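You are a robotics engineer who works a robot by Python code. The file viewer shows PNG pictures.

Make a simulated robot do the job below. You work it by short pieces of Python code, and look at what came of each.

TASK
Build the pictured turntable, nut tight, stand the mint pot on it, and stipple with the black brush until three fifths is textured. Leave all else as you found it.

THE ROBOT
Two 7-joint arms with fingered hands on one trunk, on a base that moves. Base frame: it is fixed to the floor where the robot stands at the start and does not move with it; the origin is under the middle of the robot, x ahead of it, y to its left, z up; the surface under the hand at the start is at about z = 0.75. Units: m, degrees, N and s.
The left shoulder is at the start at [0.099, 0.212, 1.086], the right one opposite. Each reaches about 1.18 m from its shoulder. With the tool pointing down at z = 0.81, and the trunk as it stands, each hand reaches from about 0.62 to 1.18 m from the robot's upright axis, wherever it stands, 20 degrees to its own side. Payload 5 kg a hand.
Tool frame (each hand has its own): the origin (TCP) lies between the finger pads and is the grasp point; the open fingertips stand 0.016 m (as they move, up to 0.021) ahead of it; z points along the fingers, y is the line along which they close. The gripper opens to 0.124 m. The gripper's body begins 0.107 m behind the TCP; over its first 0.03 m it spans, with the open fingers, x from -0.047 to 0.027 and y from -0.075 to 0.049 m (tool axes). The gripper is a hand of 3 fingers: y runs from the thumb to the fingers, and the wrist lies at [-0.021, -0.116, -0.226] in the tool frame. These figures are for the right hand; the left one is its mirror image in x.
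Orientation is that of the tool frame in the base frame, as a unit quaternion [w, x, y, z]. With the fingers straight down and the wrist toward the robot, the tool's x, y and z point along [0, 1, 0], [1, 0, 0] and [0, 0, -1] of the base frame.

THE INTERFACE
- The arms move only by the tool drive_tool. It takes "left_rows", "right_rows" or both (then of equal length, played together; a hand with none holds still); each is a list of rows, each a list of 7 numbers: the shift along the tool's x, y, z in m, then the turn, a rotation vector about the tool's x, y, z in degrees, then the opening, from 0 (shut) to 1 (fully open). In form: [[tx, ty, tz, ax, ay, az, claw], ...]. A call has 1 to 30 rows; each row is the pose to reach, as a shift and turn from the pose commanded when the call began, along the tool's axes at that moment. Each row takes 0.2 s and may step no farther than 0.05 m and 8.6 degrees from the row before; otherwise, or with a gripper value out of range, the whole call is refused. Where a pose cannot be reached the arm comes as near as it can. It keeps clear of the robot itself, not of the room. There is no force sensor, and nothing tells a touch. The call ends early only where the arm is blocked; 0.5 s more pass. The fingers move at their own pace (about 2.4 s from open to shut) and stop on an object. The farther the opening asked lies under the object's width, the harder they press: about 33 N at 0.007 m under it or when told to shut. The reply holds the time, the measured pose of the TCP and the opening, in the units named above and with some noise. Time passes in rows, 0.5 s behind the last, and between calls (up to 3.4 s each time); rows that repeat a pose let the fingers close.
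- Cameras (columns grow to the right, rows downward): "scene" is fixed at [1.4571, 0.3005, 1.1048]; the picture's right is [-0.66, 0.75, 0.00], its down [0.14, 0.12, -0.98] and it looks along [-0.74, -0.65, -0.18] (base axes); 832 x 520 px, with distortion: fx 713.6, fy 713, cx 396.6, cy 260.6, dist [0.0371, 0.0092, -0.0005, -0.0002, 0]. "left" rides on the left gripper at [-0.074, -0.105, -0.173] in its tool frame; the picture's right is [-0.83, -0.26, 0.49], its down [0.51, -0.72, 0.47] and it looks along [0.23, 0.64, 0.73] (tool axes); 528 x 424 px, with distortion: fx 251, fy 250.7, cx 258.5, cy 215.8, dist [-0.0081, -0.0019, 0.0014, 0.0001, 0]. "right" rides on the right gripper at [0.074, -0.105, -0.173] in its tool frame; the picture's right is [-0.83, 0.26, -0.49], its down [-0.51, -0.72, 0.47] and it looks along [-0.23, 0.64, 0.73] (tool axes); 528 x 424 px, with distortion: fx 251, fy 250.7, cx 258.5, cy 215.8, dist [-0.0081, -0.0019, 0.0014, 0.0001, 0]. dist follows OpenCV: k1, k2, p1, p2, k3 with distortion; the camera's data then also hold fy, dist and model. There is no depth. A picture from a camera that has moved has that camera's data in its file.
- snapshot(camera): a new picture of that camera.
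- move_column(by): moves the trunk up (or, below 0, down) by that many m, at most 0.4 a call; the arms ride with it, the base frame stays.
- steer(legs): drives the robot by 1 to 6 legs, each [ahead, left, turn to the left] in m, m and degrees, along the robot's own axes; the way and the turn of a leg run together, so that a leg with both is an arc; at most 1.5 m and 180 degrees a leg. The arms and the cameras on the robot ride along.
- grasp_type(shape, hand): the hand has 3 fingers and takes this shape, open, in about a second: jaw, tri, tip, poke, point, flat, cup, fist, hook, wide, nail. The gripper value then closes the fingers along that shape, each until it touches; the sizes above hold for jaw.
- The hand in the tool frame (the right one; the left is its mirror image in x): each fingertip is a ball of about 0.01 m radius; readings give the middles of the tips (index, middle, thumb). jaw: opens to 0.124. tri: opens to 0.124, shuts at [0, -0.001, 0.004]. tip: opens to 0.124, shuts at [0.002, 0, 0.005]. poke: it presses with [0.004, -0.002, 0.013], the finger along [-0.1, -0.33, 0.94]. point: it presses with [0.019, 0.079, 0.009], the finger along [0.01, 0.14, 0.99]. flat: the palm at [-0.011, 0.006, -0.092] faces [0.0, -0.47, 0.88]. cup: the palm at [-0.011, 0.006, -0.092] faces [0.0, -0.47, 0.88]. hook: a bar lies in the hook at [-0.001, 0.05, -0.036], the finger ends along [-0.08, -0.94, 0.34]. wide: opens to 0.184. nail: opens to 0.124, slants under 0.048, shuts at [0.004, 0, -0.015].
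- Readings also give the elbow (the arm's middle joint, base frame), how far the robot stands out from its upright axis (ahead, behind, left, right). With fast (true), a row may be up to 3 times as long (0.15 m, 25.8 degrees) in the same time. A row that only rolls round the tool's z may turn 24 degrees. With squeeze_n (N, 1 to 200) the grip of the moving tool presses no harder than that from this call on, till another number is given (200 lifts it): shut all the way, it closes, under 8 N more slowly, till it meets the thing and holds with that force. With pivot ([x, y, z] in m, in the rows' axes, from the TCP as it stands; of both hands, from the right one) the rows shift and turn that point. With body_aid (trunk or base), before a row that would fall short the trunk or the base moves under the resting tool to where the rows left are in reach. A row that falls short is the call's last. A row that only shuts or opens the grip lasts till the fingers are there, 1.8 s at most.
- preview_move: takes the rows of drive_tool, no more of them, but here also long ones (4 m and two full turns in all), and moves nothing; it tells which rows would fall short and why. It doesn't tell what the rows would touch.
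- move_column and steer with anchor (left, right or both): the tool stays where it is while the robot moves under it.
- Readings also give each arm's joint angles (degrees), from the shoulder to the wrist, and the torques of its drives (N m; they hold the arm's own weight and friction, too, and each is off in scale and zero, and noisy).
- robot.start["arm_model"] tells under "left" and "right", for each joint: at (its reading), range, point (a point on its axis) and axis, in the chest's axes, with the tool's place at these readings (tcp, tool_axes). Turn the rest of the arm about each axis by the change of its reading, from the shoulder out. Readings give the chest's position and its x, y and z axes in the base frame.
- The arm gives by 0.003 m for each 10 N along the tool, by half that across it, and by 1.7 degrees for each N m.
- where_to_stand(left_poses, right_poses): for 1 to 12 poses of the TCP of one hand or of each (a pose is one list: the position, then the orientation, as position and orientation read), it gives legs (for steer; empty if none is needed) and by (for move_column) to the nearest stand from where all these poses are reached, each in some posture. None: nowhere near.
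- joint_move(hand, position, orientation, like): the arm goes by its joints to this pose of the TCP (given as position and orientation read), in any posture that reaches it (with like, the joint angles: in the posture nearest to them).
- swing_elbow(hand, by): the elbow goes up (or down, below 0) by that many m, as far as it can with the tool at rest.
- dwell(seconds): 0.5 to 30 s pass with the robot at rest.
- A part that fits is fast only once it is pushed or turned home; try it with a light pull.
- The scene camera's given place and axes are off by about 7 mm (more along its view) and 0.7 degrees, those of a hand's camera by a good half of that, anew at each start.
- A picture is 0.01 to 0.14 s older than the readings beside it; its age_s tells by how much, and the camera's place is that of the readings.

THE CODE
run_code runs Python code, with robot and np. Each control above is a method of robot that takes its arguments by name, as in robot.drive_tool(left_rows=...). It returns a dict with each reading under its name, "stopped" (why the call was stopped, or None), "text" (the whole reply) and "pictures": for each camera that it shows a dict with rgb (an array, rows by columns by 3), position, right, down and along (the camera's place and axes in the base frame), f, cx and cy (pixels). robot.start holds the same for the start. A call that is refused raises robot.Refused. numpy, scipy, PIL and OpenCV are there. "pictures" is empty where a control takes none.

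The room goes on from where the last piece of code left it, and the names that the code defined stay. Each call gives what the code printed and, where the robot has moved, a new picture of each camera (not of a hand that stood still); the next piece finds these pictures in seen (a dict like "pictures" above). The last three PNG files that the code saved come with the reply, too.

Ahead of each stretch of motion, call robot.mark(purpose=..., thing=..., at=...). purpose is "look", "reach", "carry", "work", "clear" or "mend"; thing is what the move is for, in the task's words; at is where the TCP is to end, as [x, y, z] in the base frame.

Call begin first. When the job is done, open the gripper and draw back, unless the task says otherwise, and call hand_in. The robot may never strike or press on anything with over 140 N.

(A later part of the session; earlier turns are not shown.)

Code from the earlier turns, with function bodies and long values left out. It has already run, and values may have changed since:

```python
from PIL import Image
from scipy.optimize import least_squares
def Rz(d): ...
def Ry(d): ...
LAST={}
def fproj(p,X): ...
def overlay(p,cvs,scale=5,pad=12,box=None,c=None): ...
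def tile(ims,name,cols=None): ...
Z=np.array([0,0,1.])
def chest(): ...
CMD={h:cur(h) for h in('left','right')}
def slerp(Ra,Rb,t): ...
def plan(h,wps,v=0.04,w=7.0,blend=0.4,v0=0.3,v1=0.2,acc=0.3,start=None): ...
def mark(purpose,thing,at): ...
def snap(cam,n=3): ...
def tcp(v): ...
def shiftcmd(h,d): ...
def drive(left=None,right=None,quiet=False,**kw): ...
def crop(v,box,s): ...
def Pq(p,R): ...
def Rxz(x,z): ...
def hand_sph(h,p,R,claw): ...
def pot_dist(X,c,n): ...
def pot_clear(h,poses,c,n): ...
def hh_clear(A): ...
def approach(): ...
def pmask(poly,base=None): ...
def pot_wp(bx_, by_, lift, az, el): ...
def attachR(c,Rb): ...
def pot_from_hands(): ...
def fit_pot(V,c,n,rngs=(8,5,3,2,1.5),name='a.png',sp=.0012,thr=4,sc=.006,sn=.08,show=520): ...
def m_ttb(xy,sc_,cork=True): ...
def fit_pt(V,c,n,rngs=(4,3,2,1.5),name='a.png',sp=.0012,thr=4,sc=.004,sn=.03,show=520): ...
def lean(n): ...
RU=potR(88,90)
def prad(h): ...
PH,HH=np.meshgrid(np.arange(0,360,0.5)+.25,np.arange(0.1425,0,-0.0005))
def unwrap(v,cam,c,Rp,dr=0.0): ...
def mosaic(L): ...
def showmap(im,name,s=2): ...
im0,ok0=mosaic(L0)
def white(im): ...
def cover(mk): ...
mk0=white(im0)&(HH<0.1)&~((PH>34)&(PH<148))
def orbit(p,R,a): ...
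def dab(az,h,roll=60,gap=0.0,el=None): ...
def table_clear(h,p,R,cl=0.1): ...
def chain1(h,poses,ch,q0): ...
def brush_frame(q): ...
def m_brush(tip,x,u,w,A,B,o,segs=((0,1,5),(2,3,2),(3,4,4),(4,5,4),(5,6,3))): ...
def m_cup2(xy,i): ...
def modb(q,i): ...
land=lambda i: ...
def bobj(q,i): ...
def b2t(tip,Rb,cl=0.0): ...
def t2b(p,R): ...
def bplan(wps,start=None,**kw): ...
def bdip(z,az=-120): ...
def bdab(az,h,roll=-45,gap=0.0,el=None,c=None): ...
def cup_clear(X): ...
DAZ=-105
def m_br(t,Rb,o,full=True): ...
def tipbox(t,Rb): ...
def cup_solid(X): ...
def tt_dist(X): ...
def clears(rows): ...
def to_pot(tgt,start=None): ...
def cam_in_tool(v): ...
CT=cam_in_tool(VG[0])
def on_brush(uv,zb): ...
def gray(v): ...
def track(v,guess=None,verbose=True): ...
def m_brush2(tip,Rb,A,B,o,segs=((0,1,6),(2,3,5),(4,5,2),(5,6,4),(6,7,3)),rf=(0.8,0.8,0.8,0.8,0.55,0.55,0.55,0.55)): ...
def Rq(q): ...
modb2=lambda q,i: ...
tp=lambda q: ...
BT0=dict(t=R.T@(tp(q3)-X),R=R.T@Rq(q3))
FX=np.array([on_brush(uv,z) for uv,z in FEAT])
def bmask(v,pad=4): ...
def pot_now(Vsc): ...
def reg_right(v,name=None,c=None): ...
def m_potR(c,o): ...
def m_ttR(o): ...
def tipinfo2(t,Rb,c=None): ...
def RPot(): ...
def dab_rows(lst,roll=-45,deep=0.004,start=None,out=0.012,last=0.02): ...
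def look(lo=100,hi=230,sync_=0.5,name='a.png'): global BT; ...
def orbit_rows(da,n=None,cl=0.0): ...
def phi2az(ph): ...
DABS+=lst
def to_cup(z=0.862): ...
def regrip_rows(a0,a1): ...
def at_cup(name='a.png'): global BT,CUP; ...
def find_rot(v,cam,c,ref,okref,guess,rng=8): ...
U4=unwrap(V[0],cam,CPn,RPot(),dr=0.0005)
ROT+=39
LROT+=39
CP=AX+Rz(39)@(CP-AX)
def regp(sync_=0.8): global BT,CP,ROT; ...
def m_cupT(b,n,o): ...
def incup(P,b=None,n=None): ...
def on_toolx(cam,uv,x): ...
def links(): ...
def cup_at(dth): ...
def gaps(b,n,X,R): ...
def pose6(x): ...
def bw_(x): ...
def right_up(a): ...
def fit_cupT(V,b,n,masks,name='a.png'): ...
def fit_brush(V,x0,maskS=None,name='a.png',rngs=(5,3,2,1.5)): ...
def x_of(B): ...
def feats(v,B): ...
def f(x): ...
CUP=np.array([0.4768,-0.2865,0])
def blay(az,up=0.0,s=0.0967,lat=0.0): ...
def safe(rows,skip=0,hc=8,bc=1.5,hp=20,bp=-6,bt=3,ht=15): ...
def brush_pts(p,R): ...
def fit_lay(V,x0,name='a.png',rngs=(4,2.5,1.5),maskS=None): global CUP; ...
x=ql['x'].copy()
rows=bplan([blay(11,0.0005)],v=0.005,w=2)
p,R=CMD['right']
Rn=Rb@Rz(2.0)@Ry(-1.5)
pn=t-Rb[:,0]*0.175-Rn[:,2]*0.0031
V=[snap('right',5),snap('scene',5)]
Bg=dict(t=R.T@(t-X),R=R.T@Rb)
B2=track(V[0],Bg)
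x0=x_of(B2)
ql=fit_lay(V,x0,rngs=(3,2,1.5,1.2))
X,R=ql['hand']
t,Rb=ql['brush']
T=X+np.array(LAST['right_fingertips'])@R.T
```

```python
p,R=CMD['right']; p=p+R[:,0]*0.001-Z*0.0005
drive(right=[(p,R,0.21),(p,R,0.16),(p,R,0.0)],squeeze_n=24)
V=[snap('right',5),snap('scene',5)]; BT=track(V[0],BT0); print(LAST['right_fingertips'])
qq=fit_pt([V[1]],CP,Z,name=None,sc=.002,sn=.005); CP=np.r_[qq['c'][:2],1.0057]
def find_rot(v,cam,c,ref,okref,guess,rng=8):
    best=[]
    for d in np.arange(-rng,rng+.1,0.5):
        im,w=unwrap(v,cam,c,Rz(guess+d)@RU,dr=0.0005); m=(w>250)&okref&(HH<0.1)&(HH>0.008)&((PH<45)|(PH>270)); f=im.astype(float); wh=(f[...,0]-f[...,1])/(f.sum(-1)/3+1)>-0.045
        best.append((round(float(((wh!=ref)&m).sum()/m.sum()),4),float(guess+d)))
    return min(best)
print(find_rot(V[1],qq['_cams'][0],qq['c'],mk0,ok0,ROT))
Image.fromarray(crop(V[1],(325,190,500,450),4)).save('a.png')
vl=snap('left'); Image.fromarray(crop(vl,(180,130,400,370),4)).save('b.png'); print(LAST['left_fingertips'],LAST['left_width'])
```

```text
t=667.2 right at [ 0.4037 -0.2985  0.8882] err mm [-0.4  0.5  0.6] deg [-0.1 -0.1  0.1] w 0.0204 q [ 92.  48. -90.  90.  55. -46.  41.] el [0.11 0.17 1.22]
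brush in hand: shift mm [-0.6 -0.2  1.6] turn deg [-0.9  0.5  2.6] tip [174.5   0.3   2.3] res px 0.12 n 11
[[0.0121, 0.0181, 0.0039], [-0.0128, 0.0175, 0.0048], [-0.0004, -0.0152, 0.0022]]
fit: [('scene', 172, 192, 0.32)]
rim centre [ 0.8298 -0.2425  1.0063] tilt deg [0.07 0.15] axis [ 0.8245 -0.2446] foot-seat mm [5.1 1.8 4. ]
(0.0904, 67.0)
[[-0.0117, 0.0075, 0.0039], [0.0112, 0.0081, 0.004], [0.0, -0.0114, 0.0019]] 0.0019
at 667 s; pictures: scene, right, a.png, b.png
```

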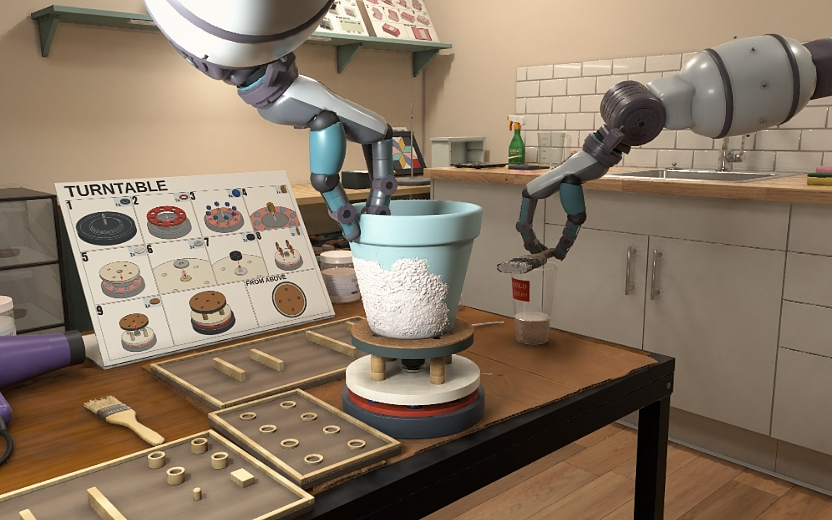

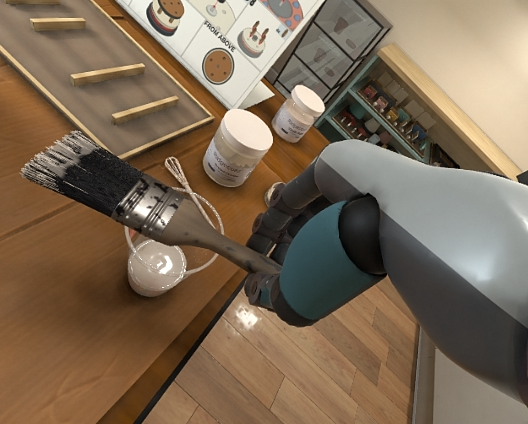

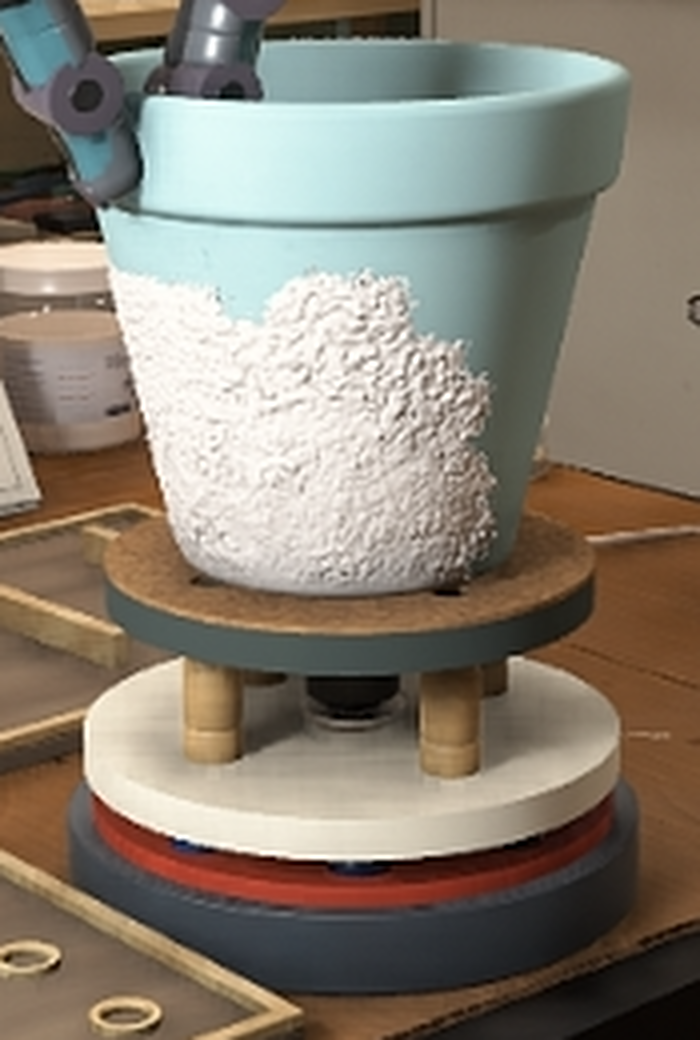

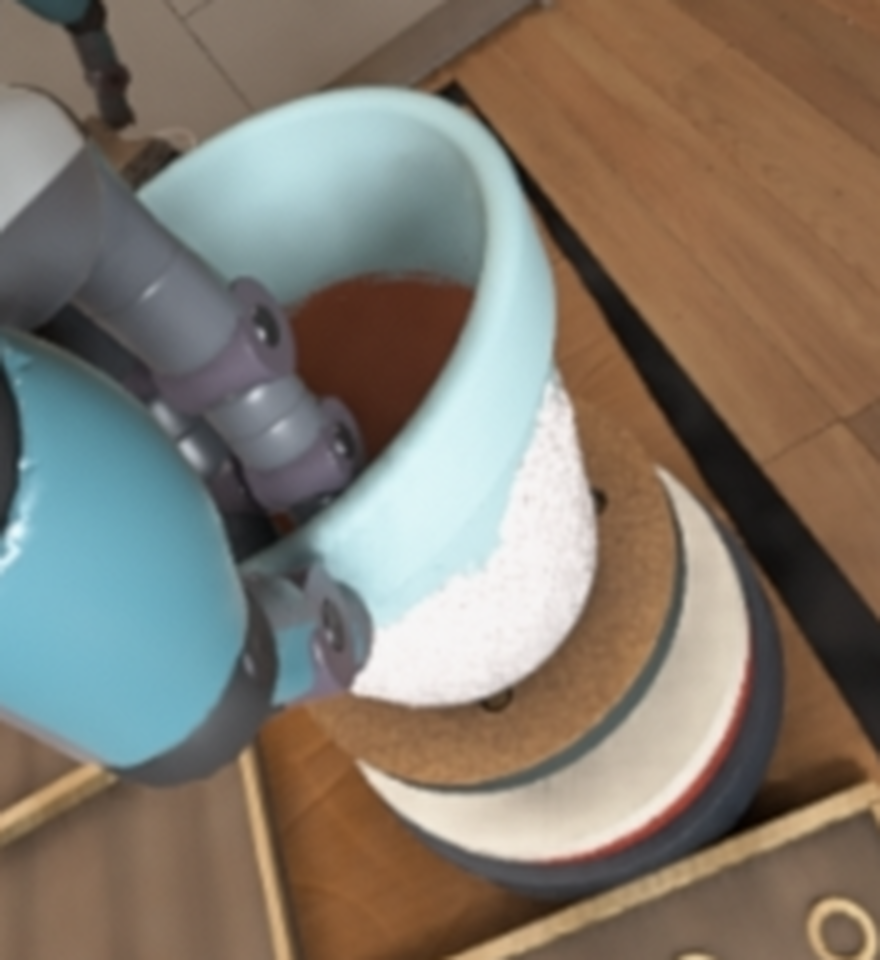

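```python
ROT=66.5; AX=np.array([0.8241,-0.2445,0])
dl=np.array([-0.0045,-0.0018,0]); CP=CP+dl*0.8
t0,R0=t2b(*CMD['right']); tgt=bdab(phi2az(115),0.127,-45,0.016)
rows=bplan([(t0+Z*0.05,R0),(tgt[0]-tgt[1][:,0]*0.06-Z*0.005,slerp(R0,tgt[1],0.75)),tgt],v=0.028,w=7,blend=0.35); safe(rows,bc=0,bp=10)
p,R=CMD['left']; L=[(p+dl*k/4,R,0.0) for k in range(1,5)]
mark('work','mint pot',rows[-1][0])
drive(right=rows,left=L)
_=regp()
```

```text
12 {'hand-cup': 19.0, 'brush-cup': 3.0, 'hand-pot': 167.0, 'brush-pot': 15.0, 'brush-tt': 109.0, 'hand-table': 121.0}
t=670.1 left at [ 0.8981 -0.2567  0.9926] err mm [2.  0.5 2.9] deg [ 0.1 -0.1 -0.3] w 0.0021 q [ 98.  52. -87.  76. -51.  71.  99.] el [1.22 0.1  1.25]
t=670.1 right at [ 0.5536 -0.2366  0.9808] err mm [-0.8  2.2  1.5] deg [ 0.1 -0.2 -0. ] w 0.0192 q [ 73.  45. -80. 118. -20. -68.  92.] el [0.13 0.2  1.11]
fit: [('scene', 168, 192, 0.29)]
rim centre [ 0.8271 -0.2439  1.006 ] tilt deg [-0.    0.02] axis [ 0.8237 -0.2449] foot-seat mm [3.4 1.  3.7]
brush in hand: shift mm [-1.   0.1  2.4] turn deg [ 0.  -0.8  0.7] tip [174.1  -5.2   7.1] res px 0.18 n 11
fit: [('right', 43, 254, 0.32)]
tip az [169.7 178.4 187.1] h [104.  118.6 133.1] gap [25.9 17.9 18.1] axis az/el 360.0 2.0
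true-cmd [-0.4  1.2 -0.7]
rot 66.5 (0.0745, 66.5)
at 670 s; pictures: scene, right, left
```

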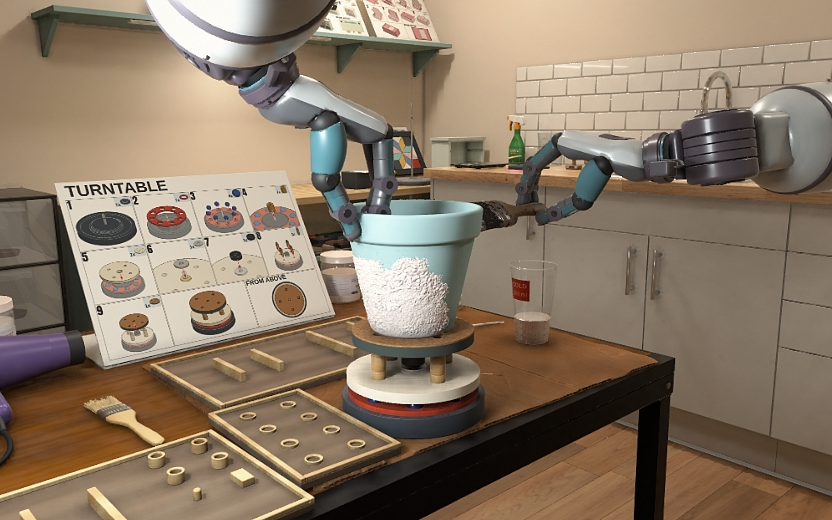

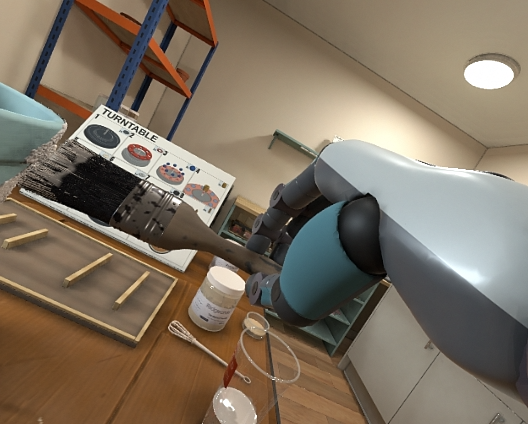

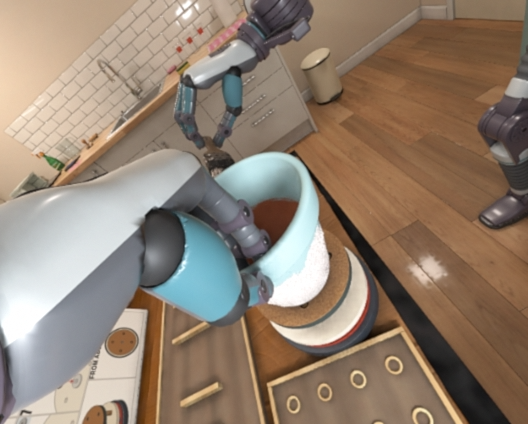

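```python
lst=[(115,0.127),(114,0.088),(113,0.059)]
rows=dab_rows([(phi2az(a),h) for a,h in lst],deep=0.0035,last=0.02); safe(rows)
p,R=CMD['left']; drive(right=rows,left=[(p+Z*0.002,R,0.0)]); DABS+=lst
v,cam,vs,qq=regp(); print(LAST['right_fingertips'],LAST['right_width'])
im,w=unwrap(v,cam,CP,RPot(),dr=0.0005); im[w==0]=0; tile([crop(v,(0,0,200,300),3),showmap(im,None,3)[:,60*6:190*6]],'a.png')
```

```text
18 {'hand-cup': 40.0, 'brush-cup': 41.0, 'hand-pot': 144.0, 'brush-pot': -4.0, 'brush-tt': 36.0, 'hand-table': 102.0}
t=674.3 left at [ 0.8977 -0.2568  0.993 ] err mm [1.6 0.4 1.3] deg [ 0.  -0.  -0.1] w 0.0025 q [ 98.  52. -87.  77. -51.  71.  99.] el [1.22 0.1  1.26]
t=674.3 right at [ 0.5721 -0.2302  0.8841] err mm [-1.5 -0.9  2.2] deg [-0.1 -0.   0.1] w 0.0192 q [ 63.  41. -80. 110. -33. -65. 109.] el [0.16 0.22 1.04]
fit: [('scene', 174, 192, 0.31)]
rim centre [ 0.8276 -0.2434  1.0061] tilt deg [-0.06  0.04] axis [ 0.8236 -0.245 ] foot-seat mm [4.1 1.6 3.8]
brush in hand: shift mm [-1.5  0.   2.9] turn deg [-0.5 -2.8 -0.1] tip [173.3  -7.5  13.5] res px 0.22 n 10
fit: [('right', 72, 254, 0.38)]
tip az [170.5 180.9 190.4] h [35.7 50.4 65.1] gap [21.8 21.  22.6] axis az/el 356.9 10.8
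true-cmd [ 0.2 -2.2  2.2]
rot 66.5 (0.0729, 66.0)
[[0.0113, 0.0172, 0.004], [-0.0131, 0.0159, 0.0041], [-0.001, -0.0165, 0.0022]] 0.0192
at 674 s; pictures: scene, right, a.png
```

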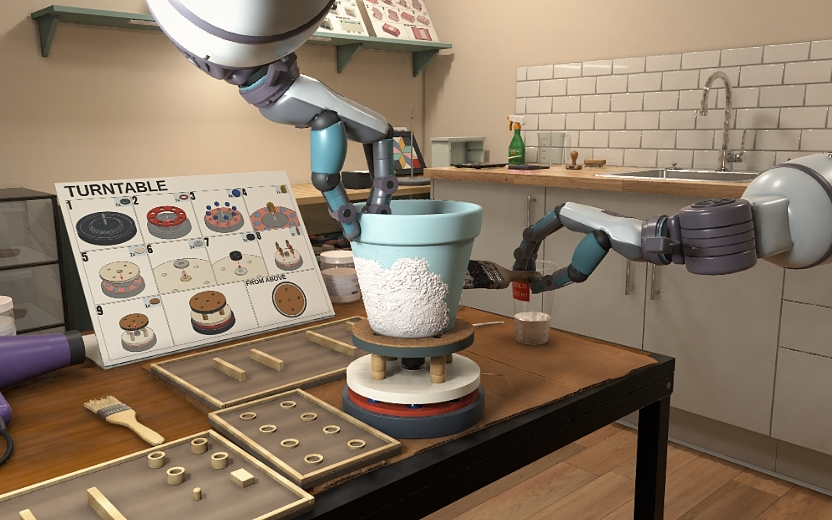

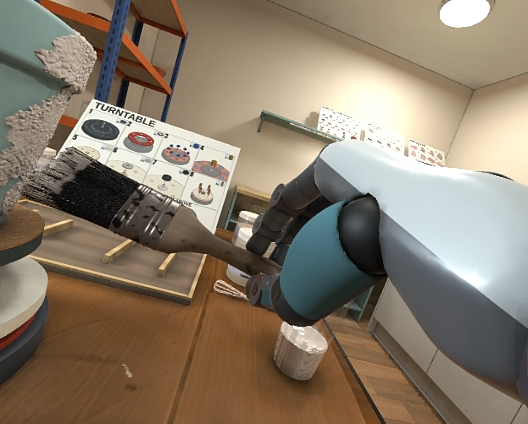

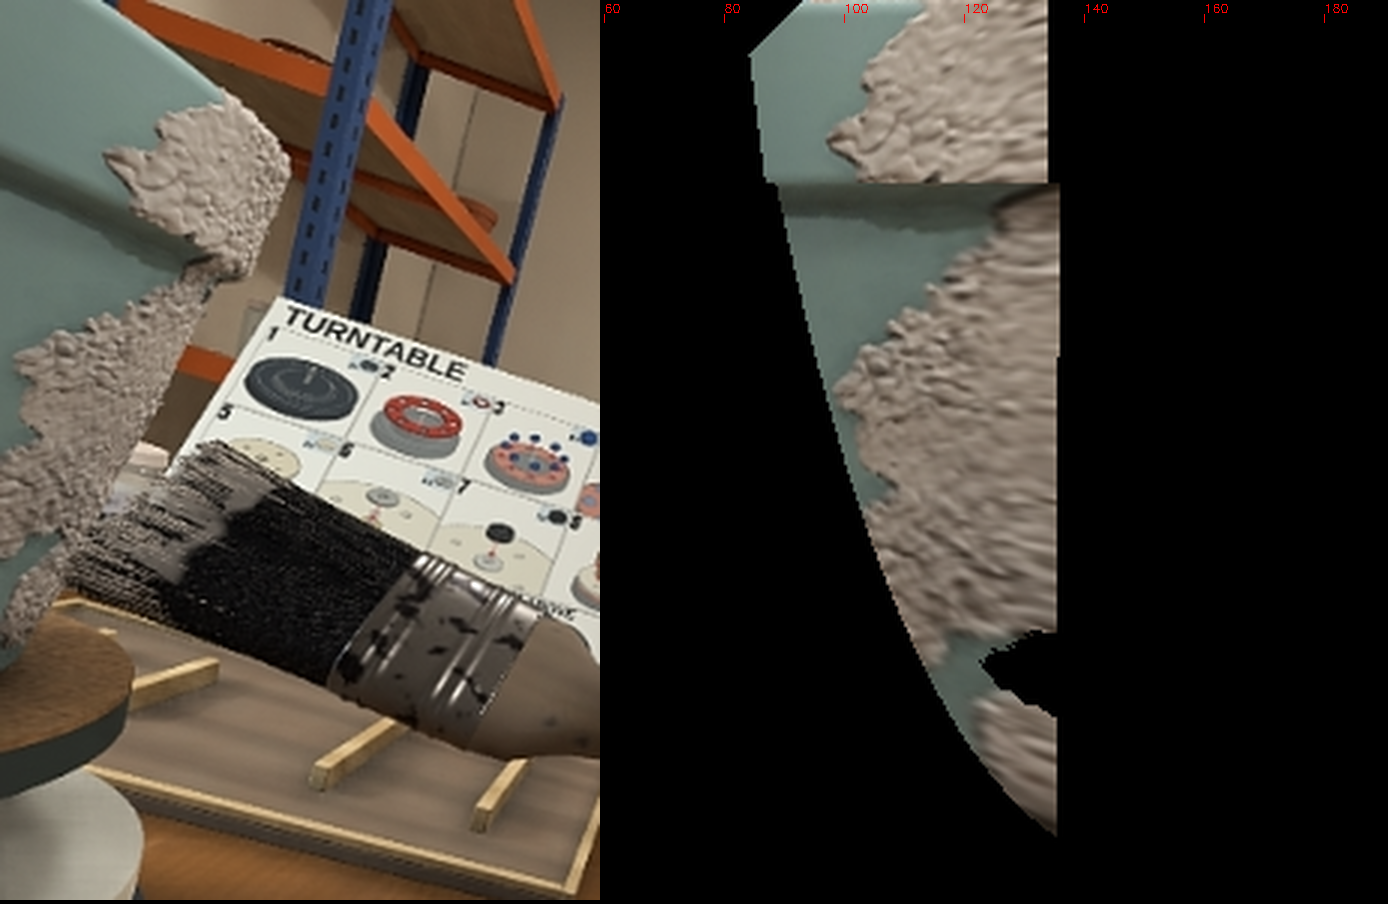

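```python
lst1=[(116,0.030)]; rows=dab_rows([(phi2az(a),h) for a,h in lst1],deep=0.0035,last=0.014); safe(rows,bt=4)
L=orbit_rows(22,n=4); n0=len(rows)-1
s=t2b(*rows[-1][:2]); ROT+=22; LROT+=22; CP=AX+Rz(22)@(CP-AX)
lst2=[(92,0.030),(91,0.059),(92,0.089),(93,0.127)]
hold=bdab(phi2az(92),0.030,-45,0.014); r2=[b2t(s[0]+(hold[0]-s[0])*k/3,slerp(s[1],hold[1],k/3)) for k in(1,2,3)]
rows2=rows+r2+dab_rows([(phi2az(a),h) for a,h in lst2],deep=0.0035,last=0.02,start=hold)
print(len(rows),len(rows2)); safe(rows2,bt=4,bp=-6)
L=[CMD['left']+(0.0,)]*n0+L
drive(right=rows2[:len(rows)+3],left=L); DABS+=lst1
v,cam,vs,qq=regp(); print(LAST['right_fingertips'],LAST['right_width'])
```

```text
7 {'hand-cup': 39.0, 'brush-cup': 42.0, 'hand-pot': 149.0, 'brush-pot': -2.0, 'brush-tt': 7.0, 'hand-table': 75.0}
7 34
34 {'hand-cup': 39.0, 'brush-cup': 42.0, 'hand-pot': 145.0, 'brush-pot': -4.0, 'brush-tt': 7.0, 'hand-table': 75.0}
t=677.0 left at [ 0.8959 -0.2278  0.9921] err mm [0.3 1.5 0.4] deg [0.2 0.1 0. ] w 0.0022 q [ 98.  61. -89.  93. -59.  51. 123.] el [1.27 0.16 1.27]
t=677.0 right at [ 0.5852 -0.232   0.8545] err mm [-0.6  0.  -0.3] deg [0.  0.  0.1] w 0.0192 q [ 62.  40. -81. 107. -35. -61. 113.] el [0.17 0.22 1.03]
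fit: [('scene', 172, 192, 0.29)]
rim centre [ 0.8271 -0.2428  1.0061] tilt deg [-0.   -0.01] axis [ 0.8235 -0.245 ] foot-seat mm [3.6 2.2 3.8]
brush in hand: shift mm [-1.3 -0.2  3. ] turn deg [-0.4 -2.3  0.2] tip [173.6  -6.9  12.3] res px 0.16 n 11
fit: [('right', 42, 254, 0.23)]
tip az [164.4 176.7 188.2] h [12.6 27.1 41.5] gap [16.7 14.7 15.7] axis az/el 358.6 13.1
true-cmd [-0.1  1.  -0.6]
rot 88.5 (0.0255, 86.5)
[[0.0113, 0.0172, 0.004], [-0.0131, 0.0159, 0.0041], [-0.0006, -0.0173, 0.002]] 0.0192
at 677 s; pictures: scene, right, left
```

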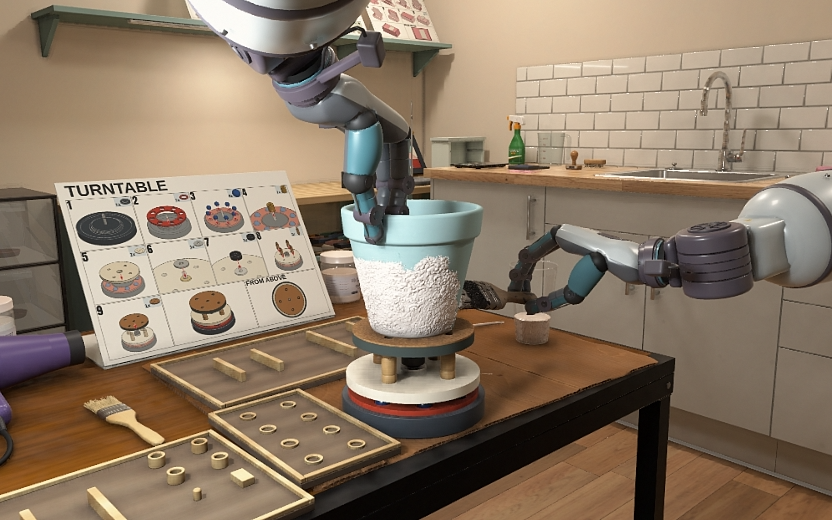

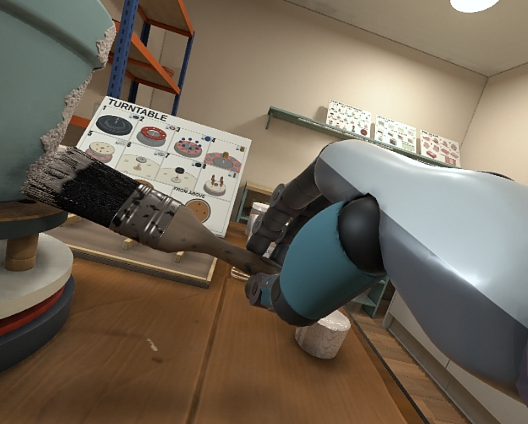

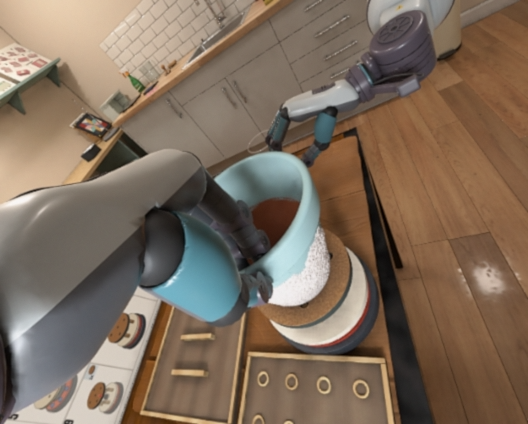

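```python
ROT=87.0
rows=dab_rows([(phi2az(a),h) for a,h in lst2],deep=0.0035,last=0.02); safe(rows,bt=4)
drive(right=rows); DABS+=lst2
v,cam,vs,qq=regp(); print(LAST['right_fingertips'],LAST['right_width'])
im,w=unwrap(v,cam,CP,RPot(),dr=0.0005); im[w==0]=0; tile([crop(v,(0,0,200,300),3),showmap(im,None,3)[:,40*6:170*6]],'a.png')
```

```text
24 {'hand-cup': 47.0, 'brush-cup': 50.0, 'hand-pot': 145.0, 'brush-pot': -4.0, 'brush-tt': 7.0, 'hand-table': 75.0}
t=682.2 right at [ 0.5523 -0.2284  0.98  ] err mm [ 0.4  1.1 -0.2] deg [ 0.1 -0.1  0.1] w 0.0161 q [ 71.  45. -79. 119. -21. -68.  96.] el [0.13 0.21 1.1 ]
fit: [('scene', 164, 192, 0.33)]
rim centre [ 0.8275 -0.2442  1.0059] tilt deg [-0.03  0.02] axis [ 0.8234 -0.2455] foot-seat mm [4.2 1.3 3.6]
brush in hand: shift mm [-1.9 -0.1  1.9] turn deg [-0.  -7.3  0.2] tip [171.8  -6.9  26.2] res px 0.18 n 11
fit: [('right', 50, 254, 0.32)]
tip az [172.9 181.3 189.5] h [ 99.5 114.1 128.7] gap [28.9 21.9 23.7] axis az/el 354.7 0.3
true-cmd [ 0.1  2.  -1.1]
rot 87.0 (0.0344, 87.5)
[[0.0118, 0.0151, 0.0037], [-0.0117, 0.0145, 0.0033], [0.0004, -0.0137, 0.0019]] 0.0161
at 682 s; pictures: scene, right, a.png
```

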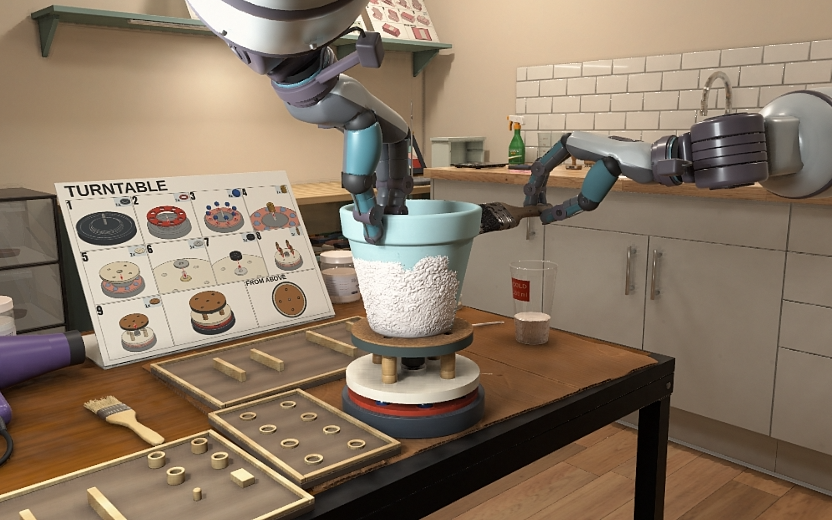

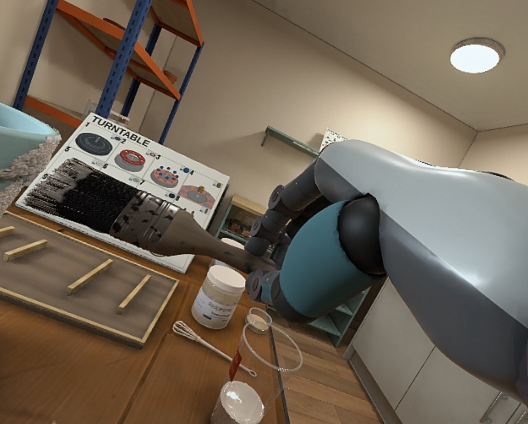

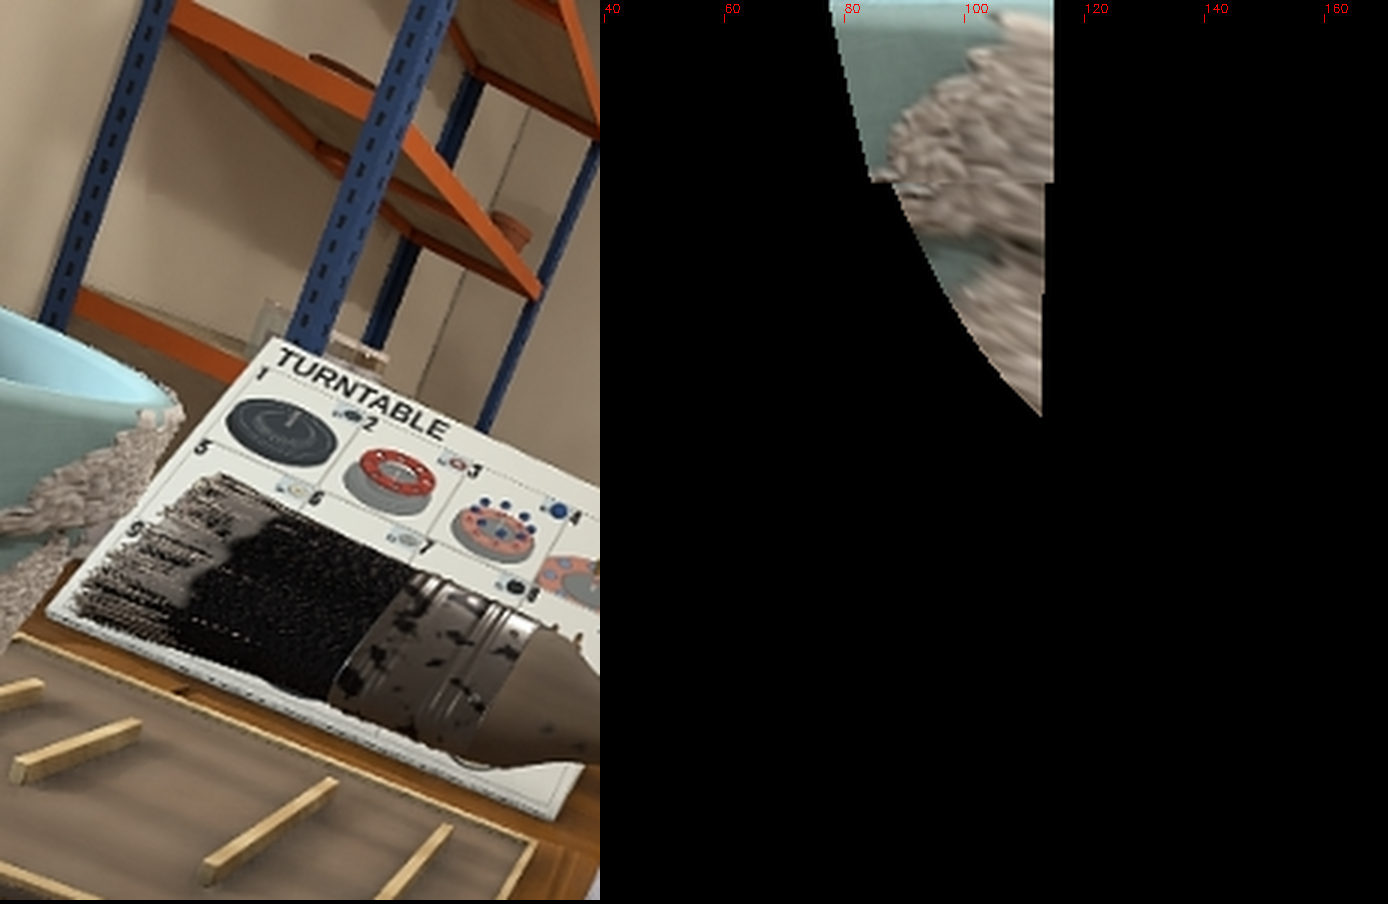

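```python
def to_cup(z=0.864):
    s=t2b(*CMD['right']); a=bdip(0.92,DAZ); pre=s[0]-s[1][:,0]*0.02
    mid=(np.array([0.595,-0.262,0.5*(0.92+pre[2])+0.004]),slerp(a[1],s[1],0.5))
    return bplan([(pre,s[1]),mid,a,bdip(z,DAZ)],v=0.026,w=7.5,blend=0.3)
rows=to_cup(); safe(rows,bc=8,bp=10,hc=30)
mark('work','black brush',b2t(*bdip(0.781,DAZ))[0])
drive(right=rows,squeeze_n=26)
Vc,qc=at_cup(); print(LAST['right_fingertips'],LAST['right_width'])
```

```text
19 {'hand-cup': 88.0, 'brush-cup': 11.0, 'hand-pot': 175.0, 'brush-pot': 24.0, 'brush-tt': 100.0, 'hand-table': 199.0}
t=686.4 right at [ 0.481  -0.2802  1.0383] err mm [0.3 1.  0.4] deg [-0.1 -0.2 -0.1] w 0.013 q [  94.   53. -102.  114.  -33.  -42.   29.] el [0.08 0.2  1.23]
brush in hand: shift mm [-1.3 -0.   1.5] turn deg [-0.3 -6.8  1. ] tip [172.7  -4.4  24.3] res px 0.28 n 11
fit: [('right', 49, 134, 0.41), ('scene', 80, 106, 0.38)]
cup [ 0.4799 -0.2859  0.    ] tip-cup mm [  4.    4.3 864.7] axis [ 0.02   0.003 -1.   ] true-cmd [0.5 3.  1.2]
[[0.0115, 0.014, 0.004], [-0.012, 0.0152, 0.0044], [0.0015, -0.014, 0.0023]] 0.013
at 686 s; pictures: scene, right, a.png
```

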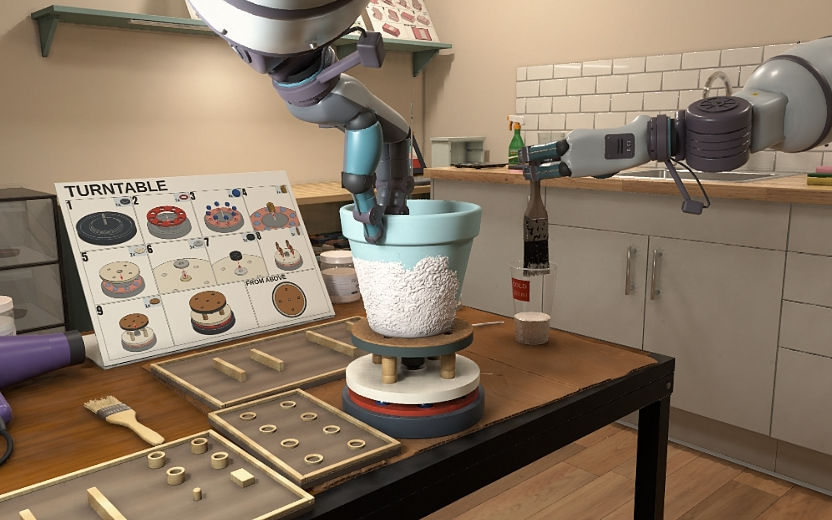

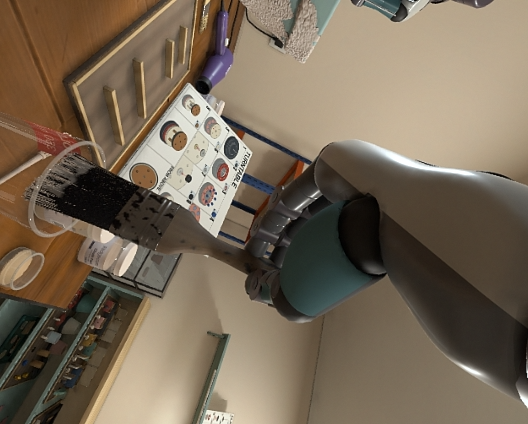

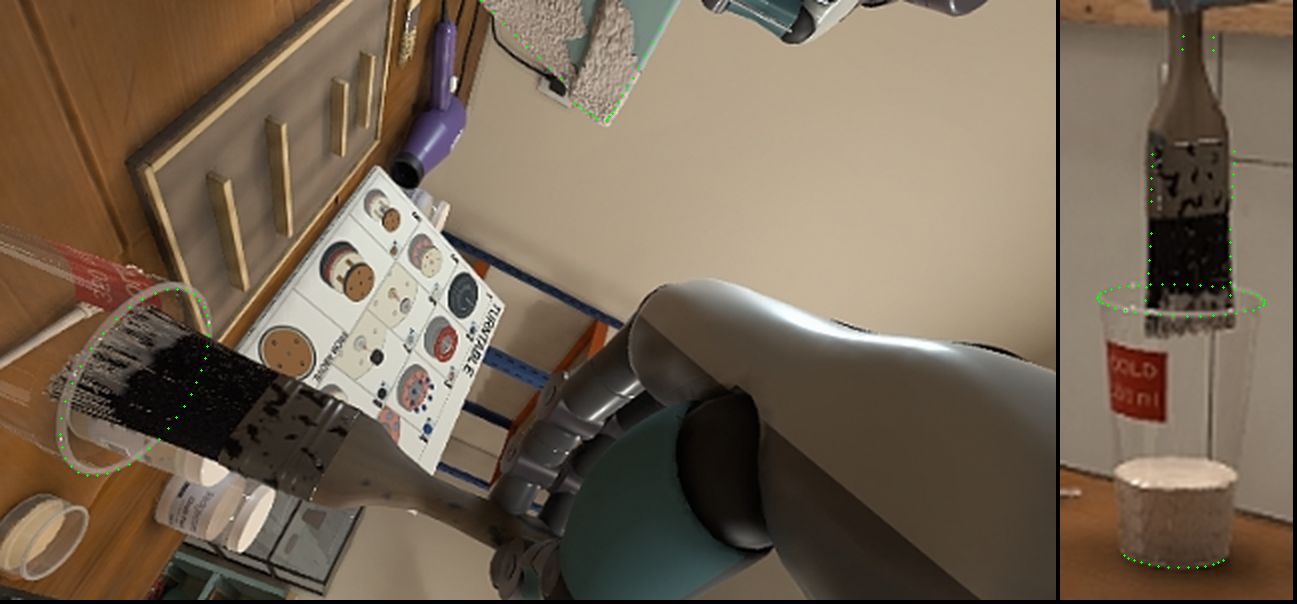

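```python
V=Vc; M,Wt=feats(V[0],BT)
def f(x):
    t,R=pose6(x); e=(fproj(CT,t+FX@R.T)-M)*Wt[:,None]/0.3; return np.r_[e.ravel(),x[:3]/0.005,x[3:]/0.4]
s=least_squares(f,x_of(BT),x_scale=[.001]*3+[.01]*3,loss='soft_l1'); print((s.x[:3]*1000).round(1),np.degrees(s.x[3:]).round(1))
m=np.zeros((520,832),np.uint8); m[:180]=1
xb=fit_brush(V,s.x,m,rngs=(3,2,1.5),name='b.png')
X,R=tcp(V[0]); T=X+np.array(LAST['right_fingertips'])@R.T
tile([overlay(V[1],[('s',t,0.01,16) for t in T],10,box=(510,130,570,200)),crop(V[0],(215,215,305,310),7.3)],'a.png')
```

```text
[-1.2  0.6  2.8] [-1.1 -6.4  0.9]
fit: [('right', 60, 80, 0.22), ('scene', 60, 80, 0.13)]
[-1.2  0.4  4.6] [ 1.7 -4.  -0. ] sd [0.8 0.2 0.1] handle at fingers [array([11. ,  0.3,  7.8]), array([-1. ,  0.8,  7. ]), array([-12.9,   1.3,   6.2])]
at 686 s; pictures: b.png, a.png
```

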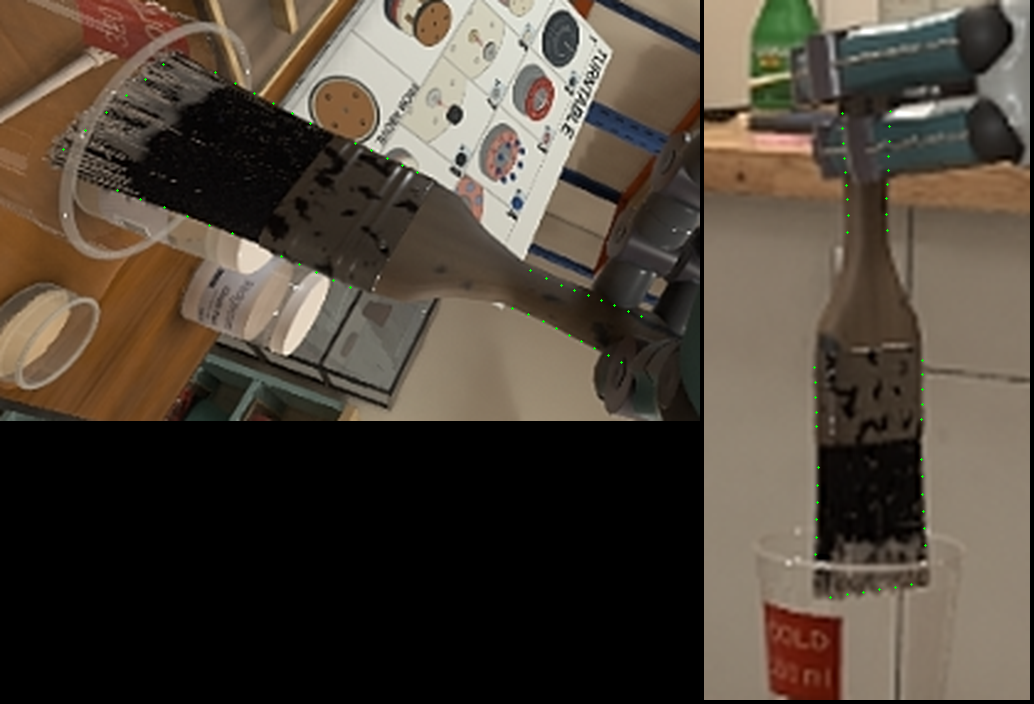

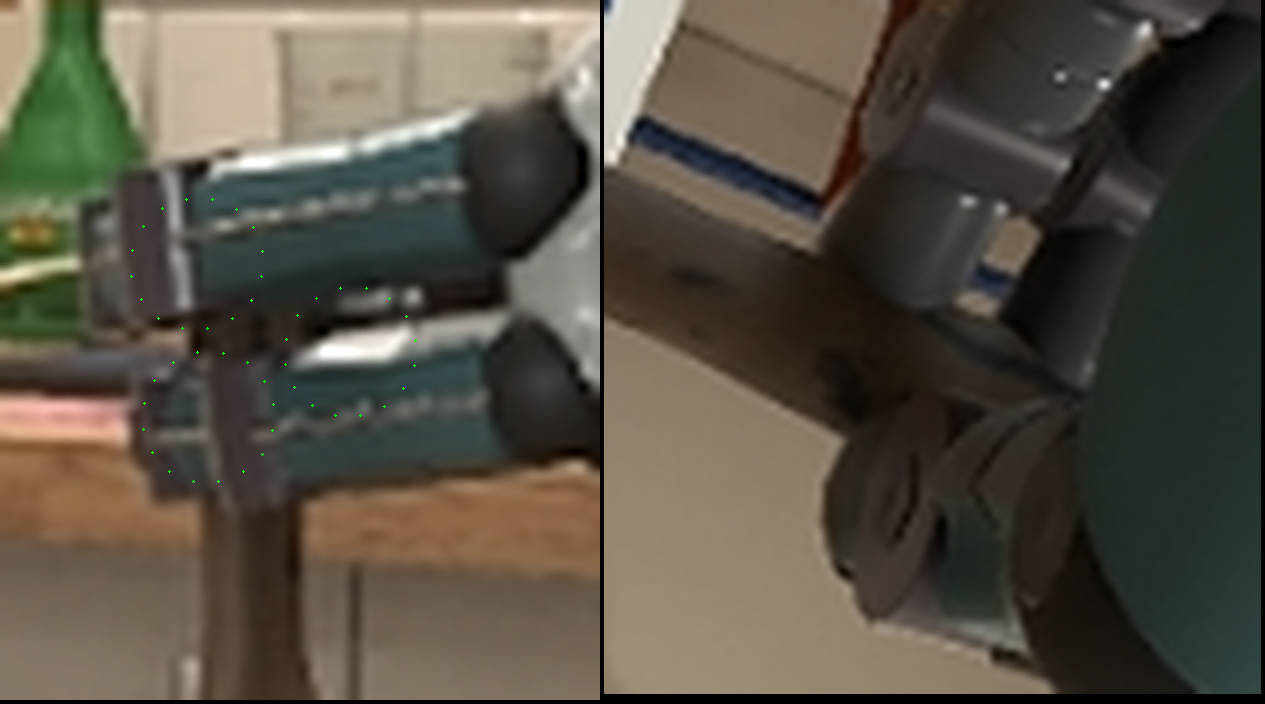

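```python
BT=dict(zip('tR',pose6(0.5*(xb+s.x)))); shiftcmd('right',-0.35*np.array([0.0005,0.003,0.0012])); print('tip-cup',((t2b(*CMD['right'])[0]-CUP)*1000).round(1))
rows=bplan([bdip(0.835,DAZ),bdip(0.7795,DAZ)],v=0.022); safe(rows,bc=1.5)
drive(right=rows)
V=[snap('right',5),snap('scene',5)]; B2=track(V[0]); print(LAST['right_fingertips'],LAST['right_width'])
qq=fit_pt([V[1]],CP,Z,name=None,sc=.002,sn=.005); CP=np.r_[qq['c'][:2],1.0057]; print(find_rot(V[1],qq['_cams'][0],qq['c'],mk0,ok0,ROT,4))
cam,X,R=reg_right(V[0]); U5=unwrap(V[0],cam,CP,RPot(),dr=0.0005); VU5=(V[0],cam,CP.copy(),ROT)
im=U5[0].copy(); im[U5[1]==0]=0
tile([showmap(im,None,3)[:,20*6:170*6],crop(V[1],(500,190,570,355),5)],'a.png')
```

```text
tip-cup [  2.6   5.6 863.7]
7 {'hand-cup': 52.0, 'brush-cup': 3.0, 'hand-pot': 184.0, 'brush-pot': 246.0, 'brush-tt': 234.0, 'hand-table': 111.0}
t=688.3 right at [ 0.4787 -0.2801  0.9548] err mm [-2.1 -0.3  0.8] deg [-0.  -0.   0.2] w 0.013 q [  86.   50. -102.  107.  -47.  -43.   36.] el [0.1  0.19 1.18]
brush in hand: shift mm [-1.6 -0.   3.1] turn deg [-0.7 -5.3  0.7] tip [172.9  -5.2  21.5] res px 0.19 n 9
[[0.0115, 0.014, 0.004], [-0.0115, 0.0146, 0.004], [0.0015, -0.014, 0.0023]] 0.013
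fit: [('scene', 170, 192, 0.33)]
rim centre [ 0.827  -0.245   1.0058] tilt deg [ 0. -0.] axis [ 0.8235 -0.2457] foot-seat mm [3.5 0.7 3.5]
(0.033, 88.0)
fit: [('right', 90, 254, 0.5)]
at 689 s; pictures: scene, right, a.png
```

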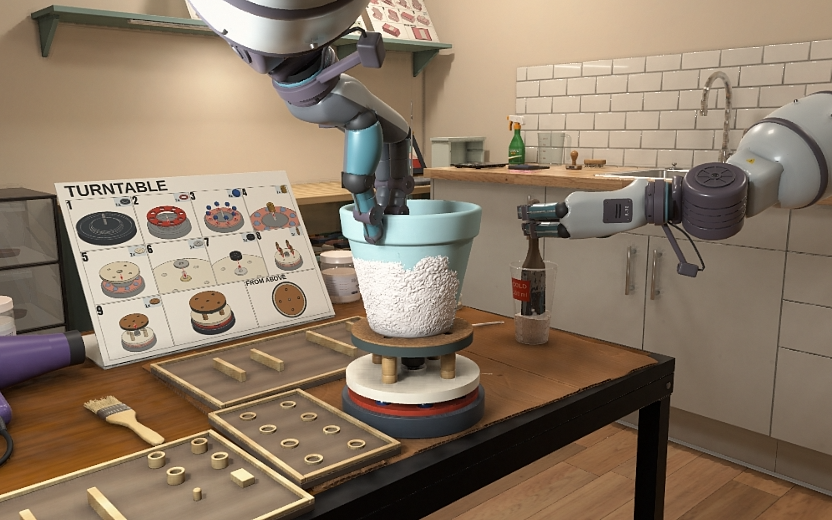

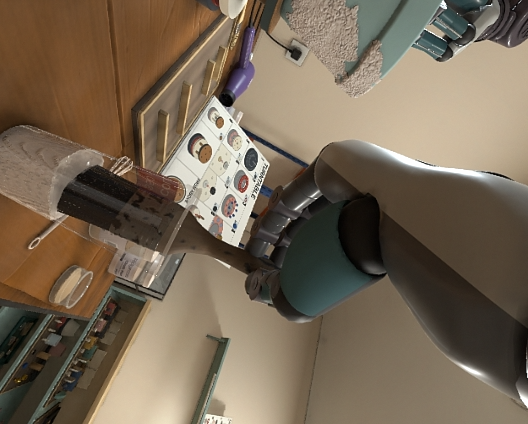

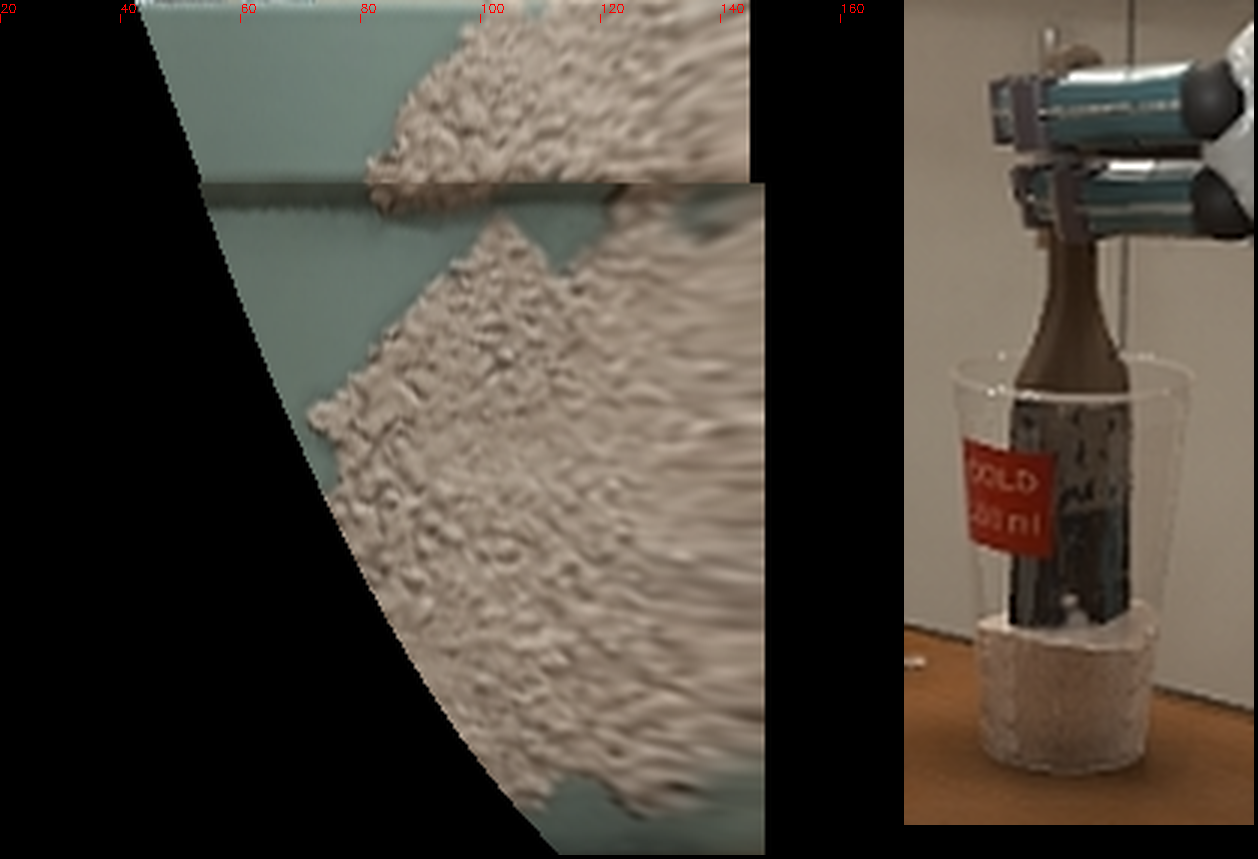

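```python
def total_map(L,name=None):
    im,ok=mosaic(L); mk=white(im)&ok
    if name: 
        a=showmap(im,None,2); b=showmap((np.stack([mk,mk|~ok,mk],-1)*200+30).astype(np.uint8),None,2); Image.fromarray(np.vstack([a,b])).save(name)
    print('textured (wall, body)',cover(mk),'unseen',cover(~ok)); return im,mk,ok
old=(im0,np.where(ok0&((PH>200)|(PH<60)),100.,0))
def cut(U,lo,hi,wmin=150): return (U[0],np.where((PH>lo)&(PH<hi)&(U[1]>wmin),U[1],0))
_=total_map([old,cut(U4,90,206,110),cut(U5,40,140,130)],'a.png')
ROT=87.5
for ph in(70,48):
    for da in(15,):
        ps=[b2t(*bdab(ph-2+ROT+da,h,-45,g))[:2] for h,g in((0.127,0.02),(0.089,0.02),(0.03,0.02))]
        s_=chain1('right',[CMD['right'],b2t(*bdip(0.92,DAZ))[:2],b2t(*bdab(170,0.127,-45,0.02))[:2]]+ps,chest(),LAST['right_joint angles'])
        print(ph,[(a[0].round(),round(a[1],3),round(a[2])) for a in s_[2:]])
```

```text
textured (wall, body) (np.float64(0.545), np.float64(0.653)) unseen (np.float64(0.039), np.float64(0.053))
70 [(array([ 65.,  43., -76., 123., -26., -77.,  95.]), np.float64(0.0), 21), (array([ 59.,  41., -77., 116., -34., -72., 109.]), np.float64(0.0), 24), (array([ 57.,  38., -78., 110., -39., -70., 113.]), np.float64(0.0), 31)]
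48 [(array([  60.,   28.,  -79.,  126.,  -39., -114.,   90.]), np.float64(0.0), 1), (array([  54.,   28.,  -80.,  119.,  -43., -107.,  104.]), np.float64(0.0), 5), (array([  52.,   26.,  -82.,  112.,  -45., -104.,  109.]), np.float64(0.0), 10)]
at 689 s; pictures: a.png
```

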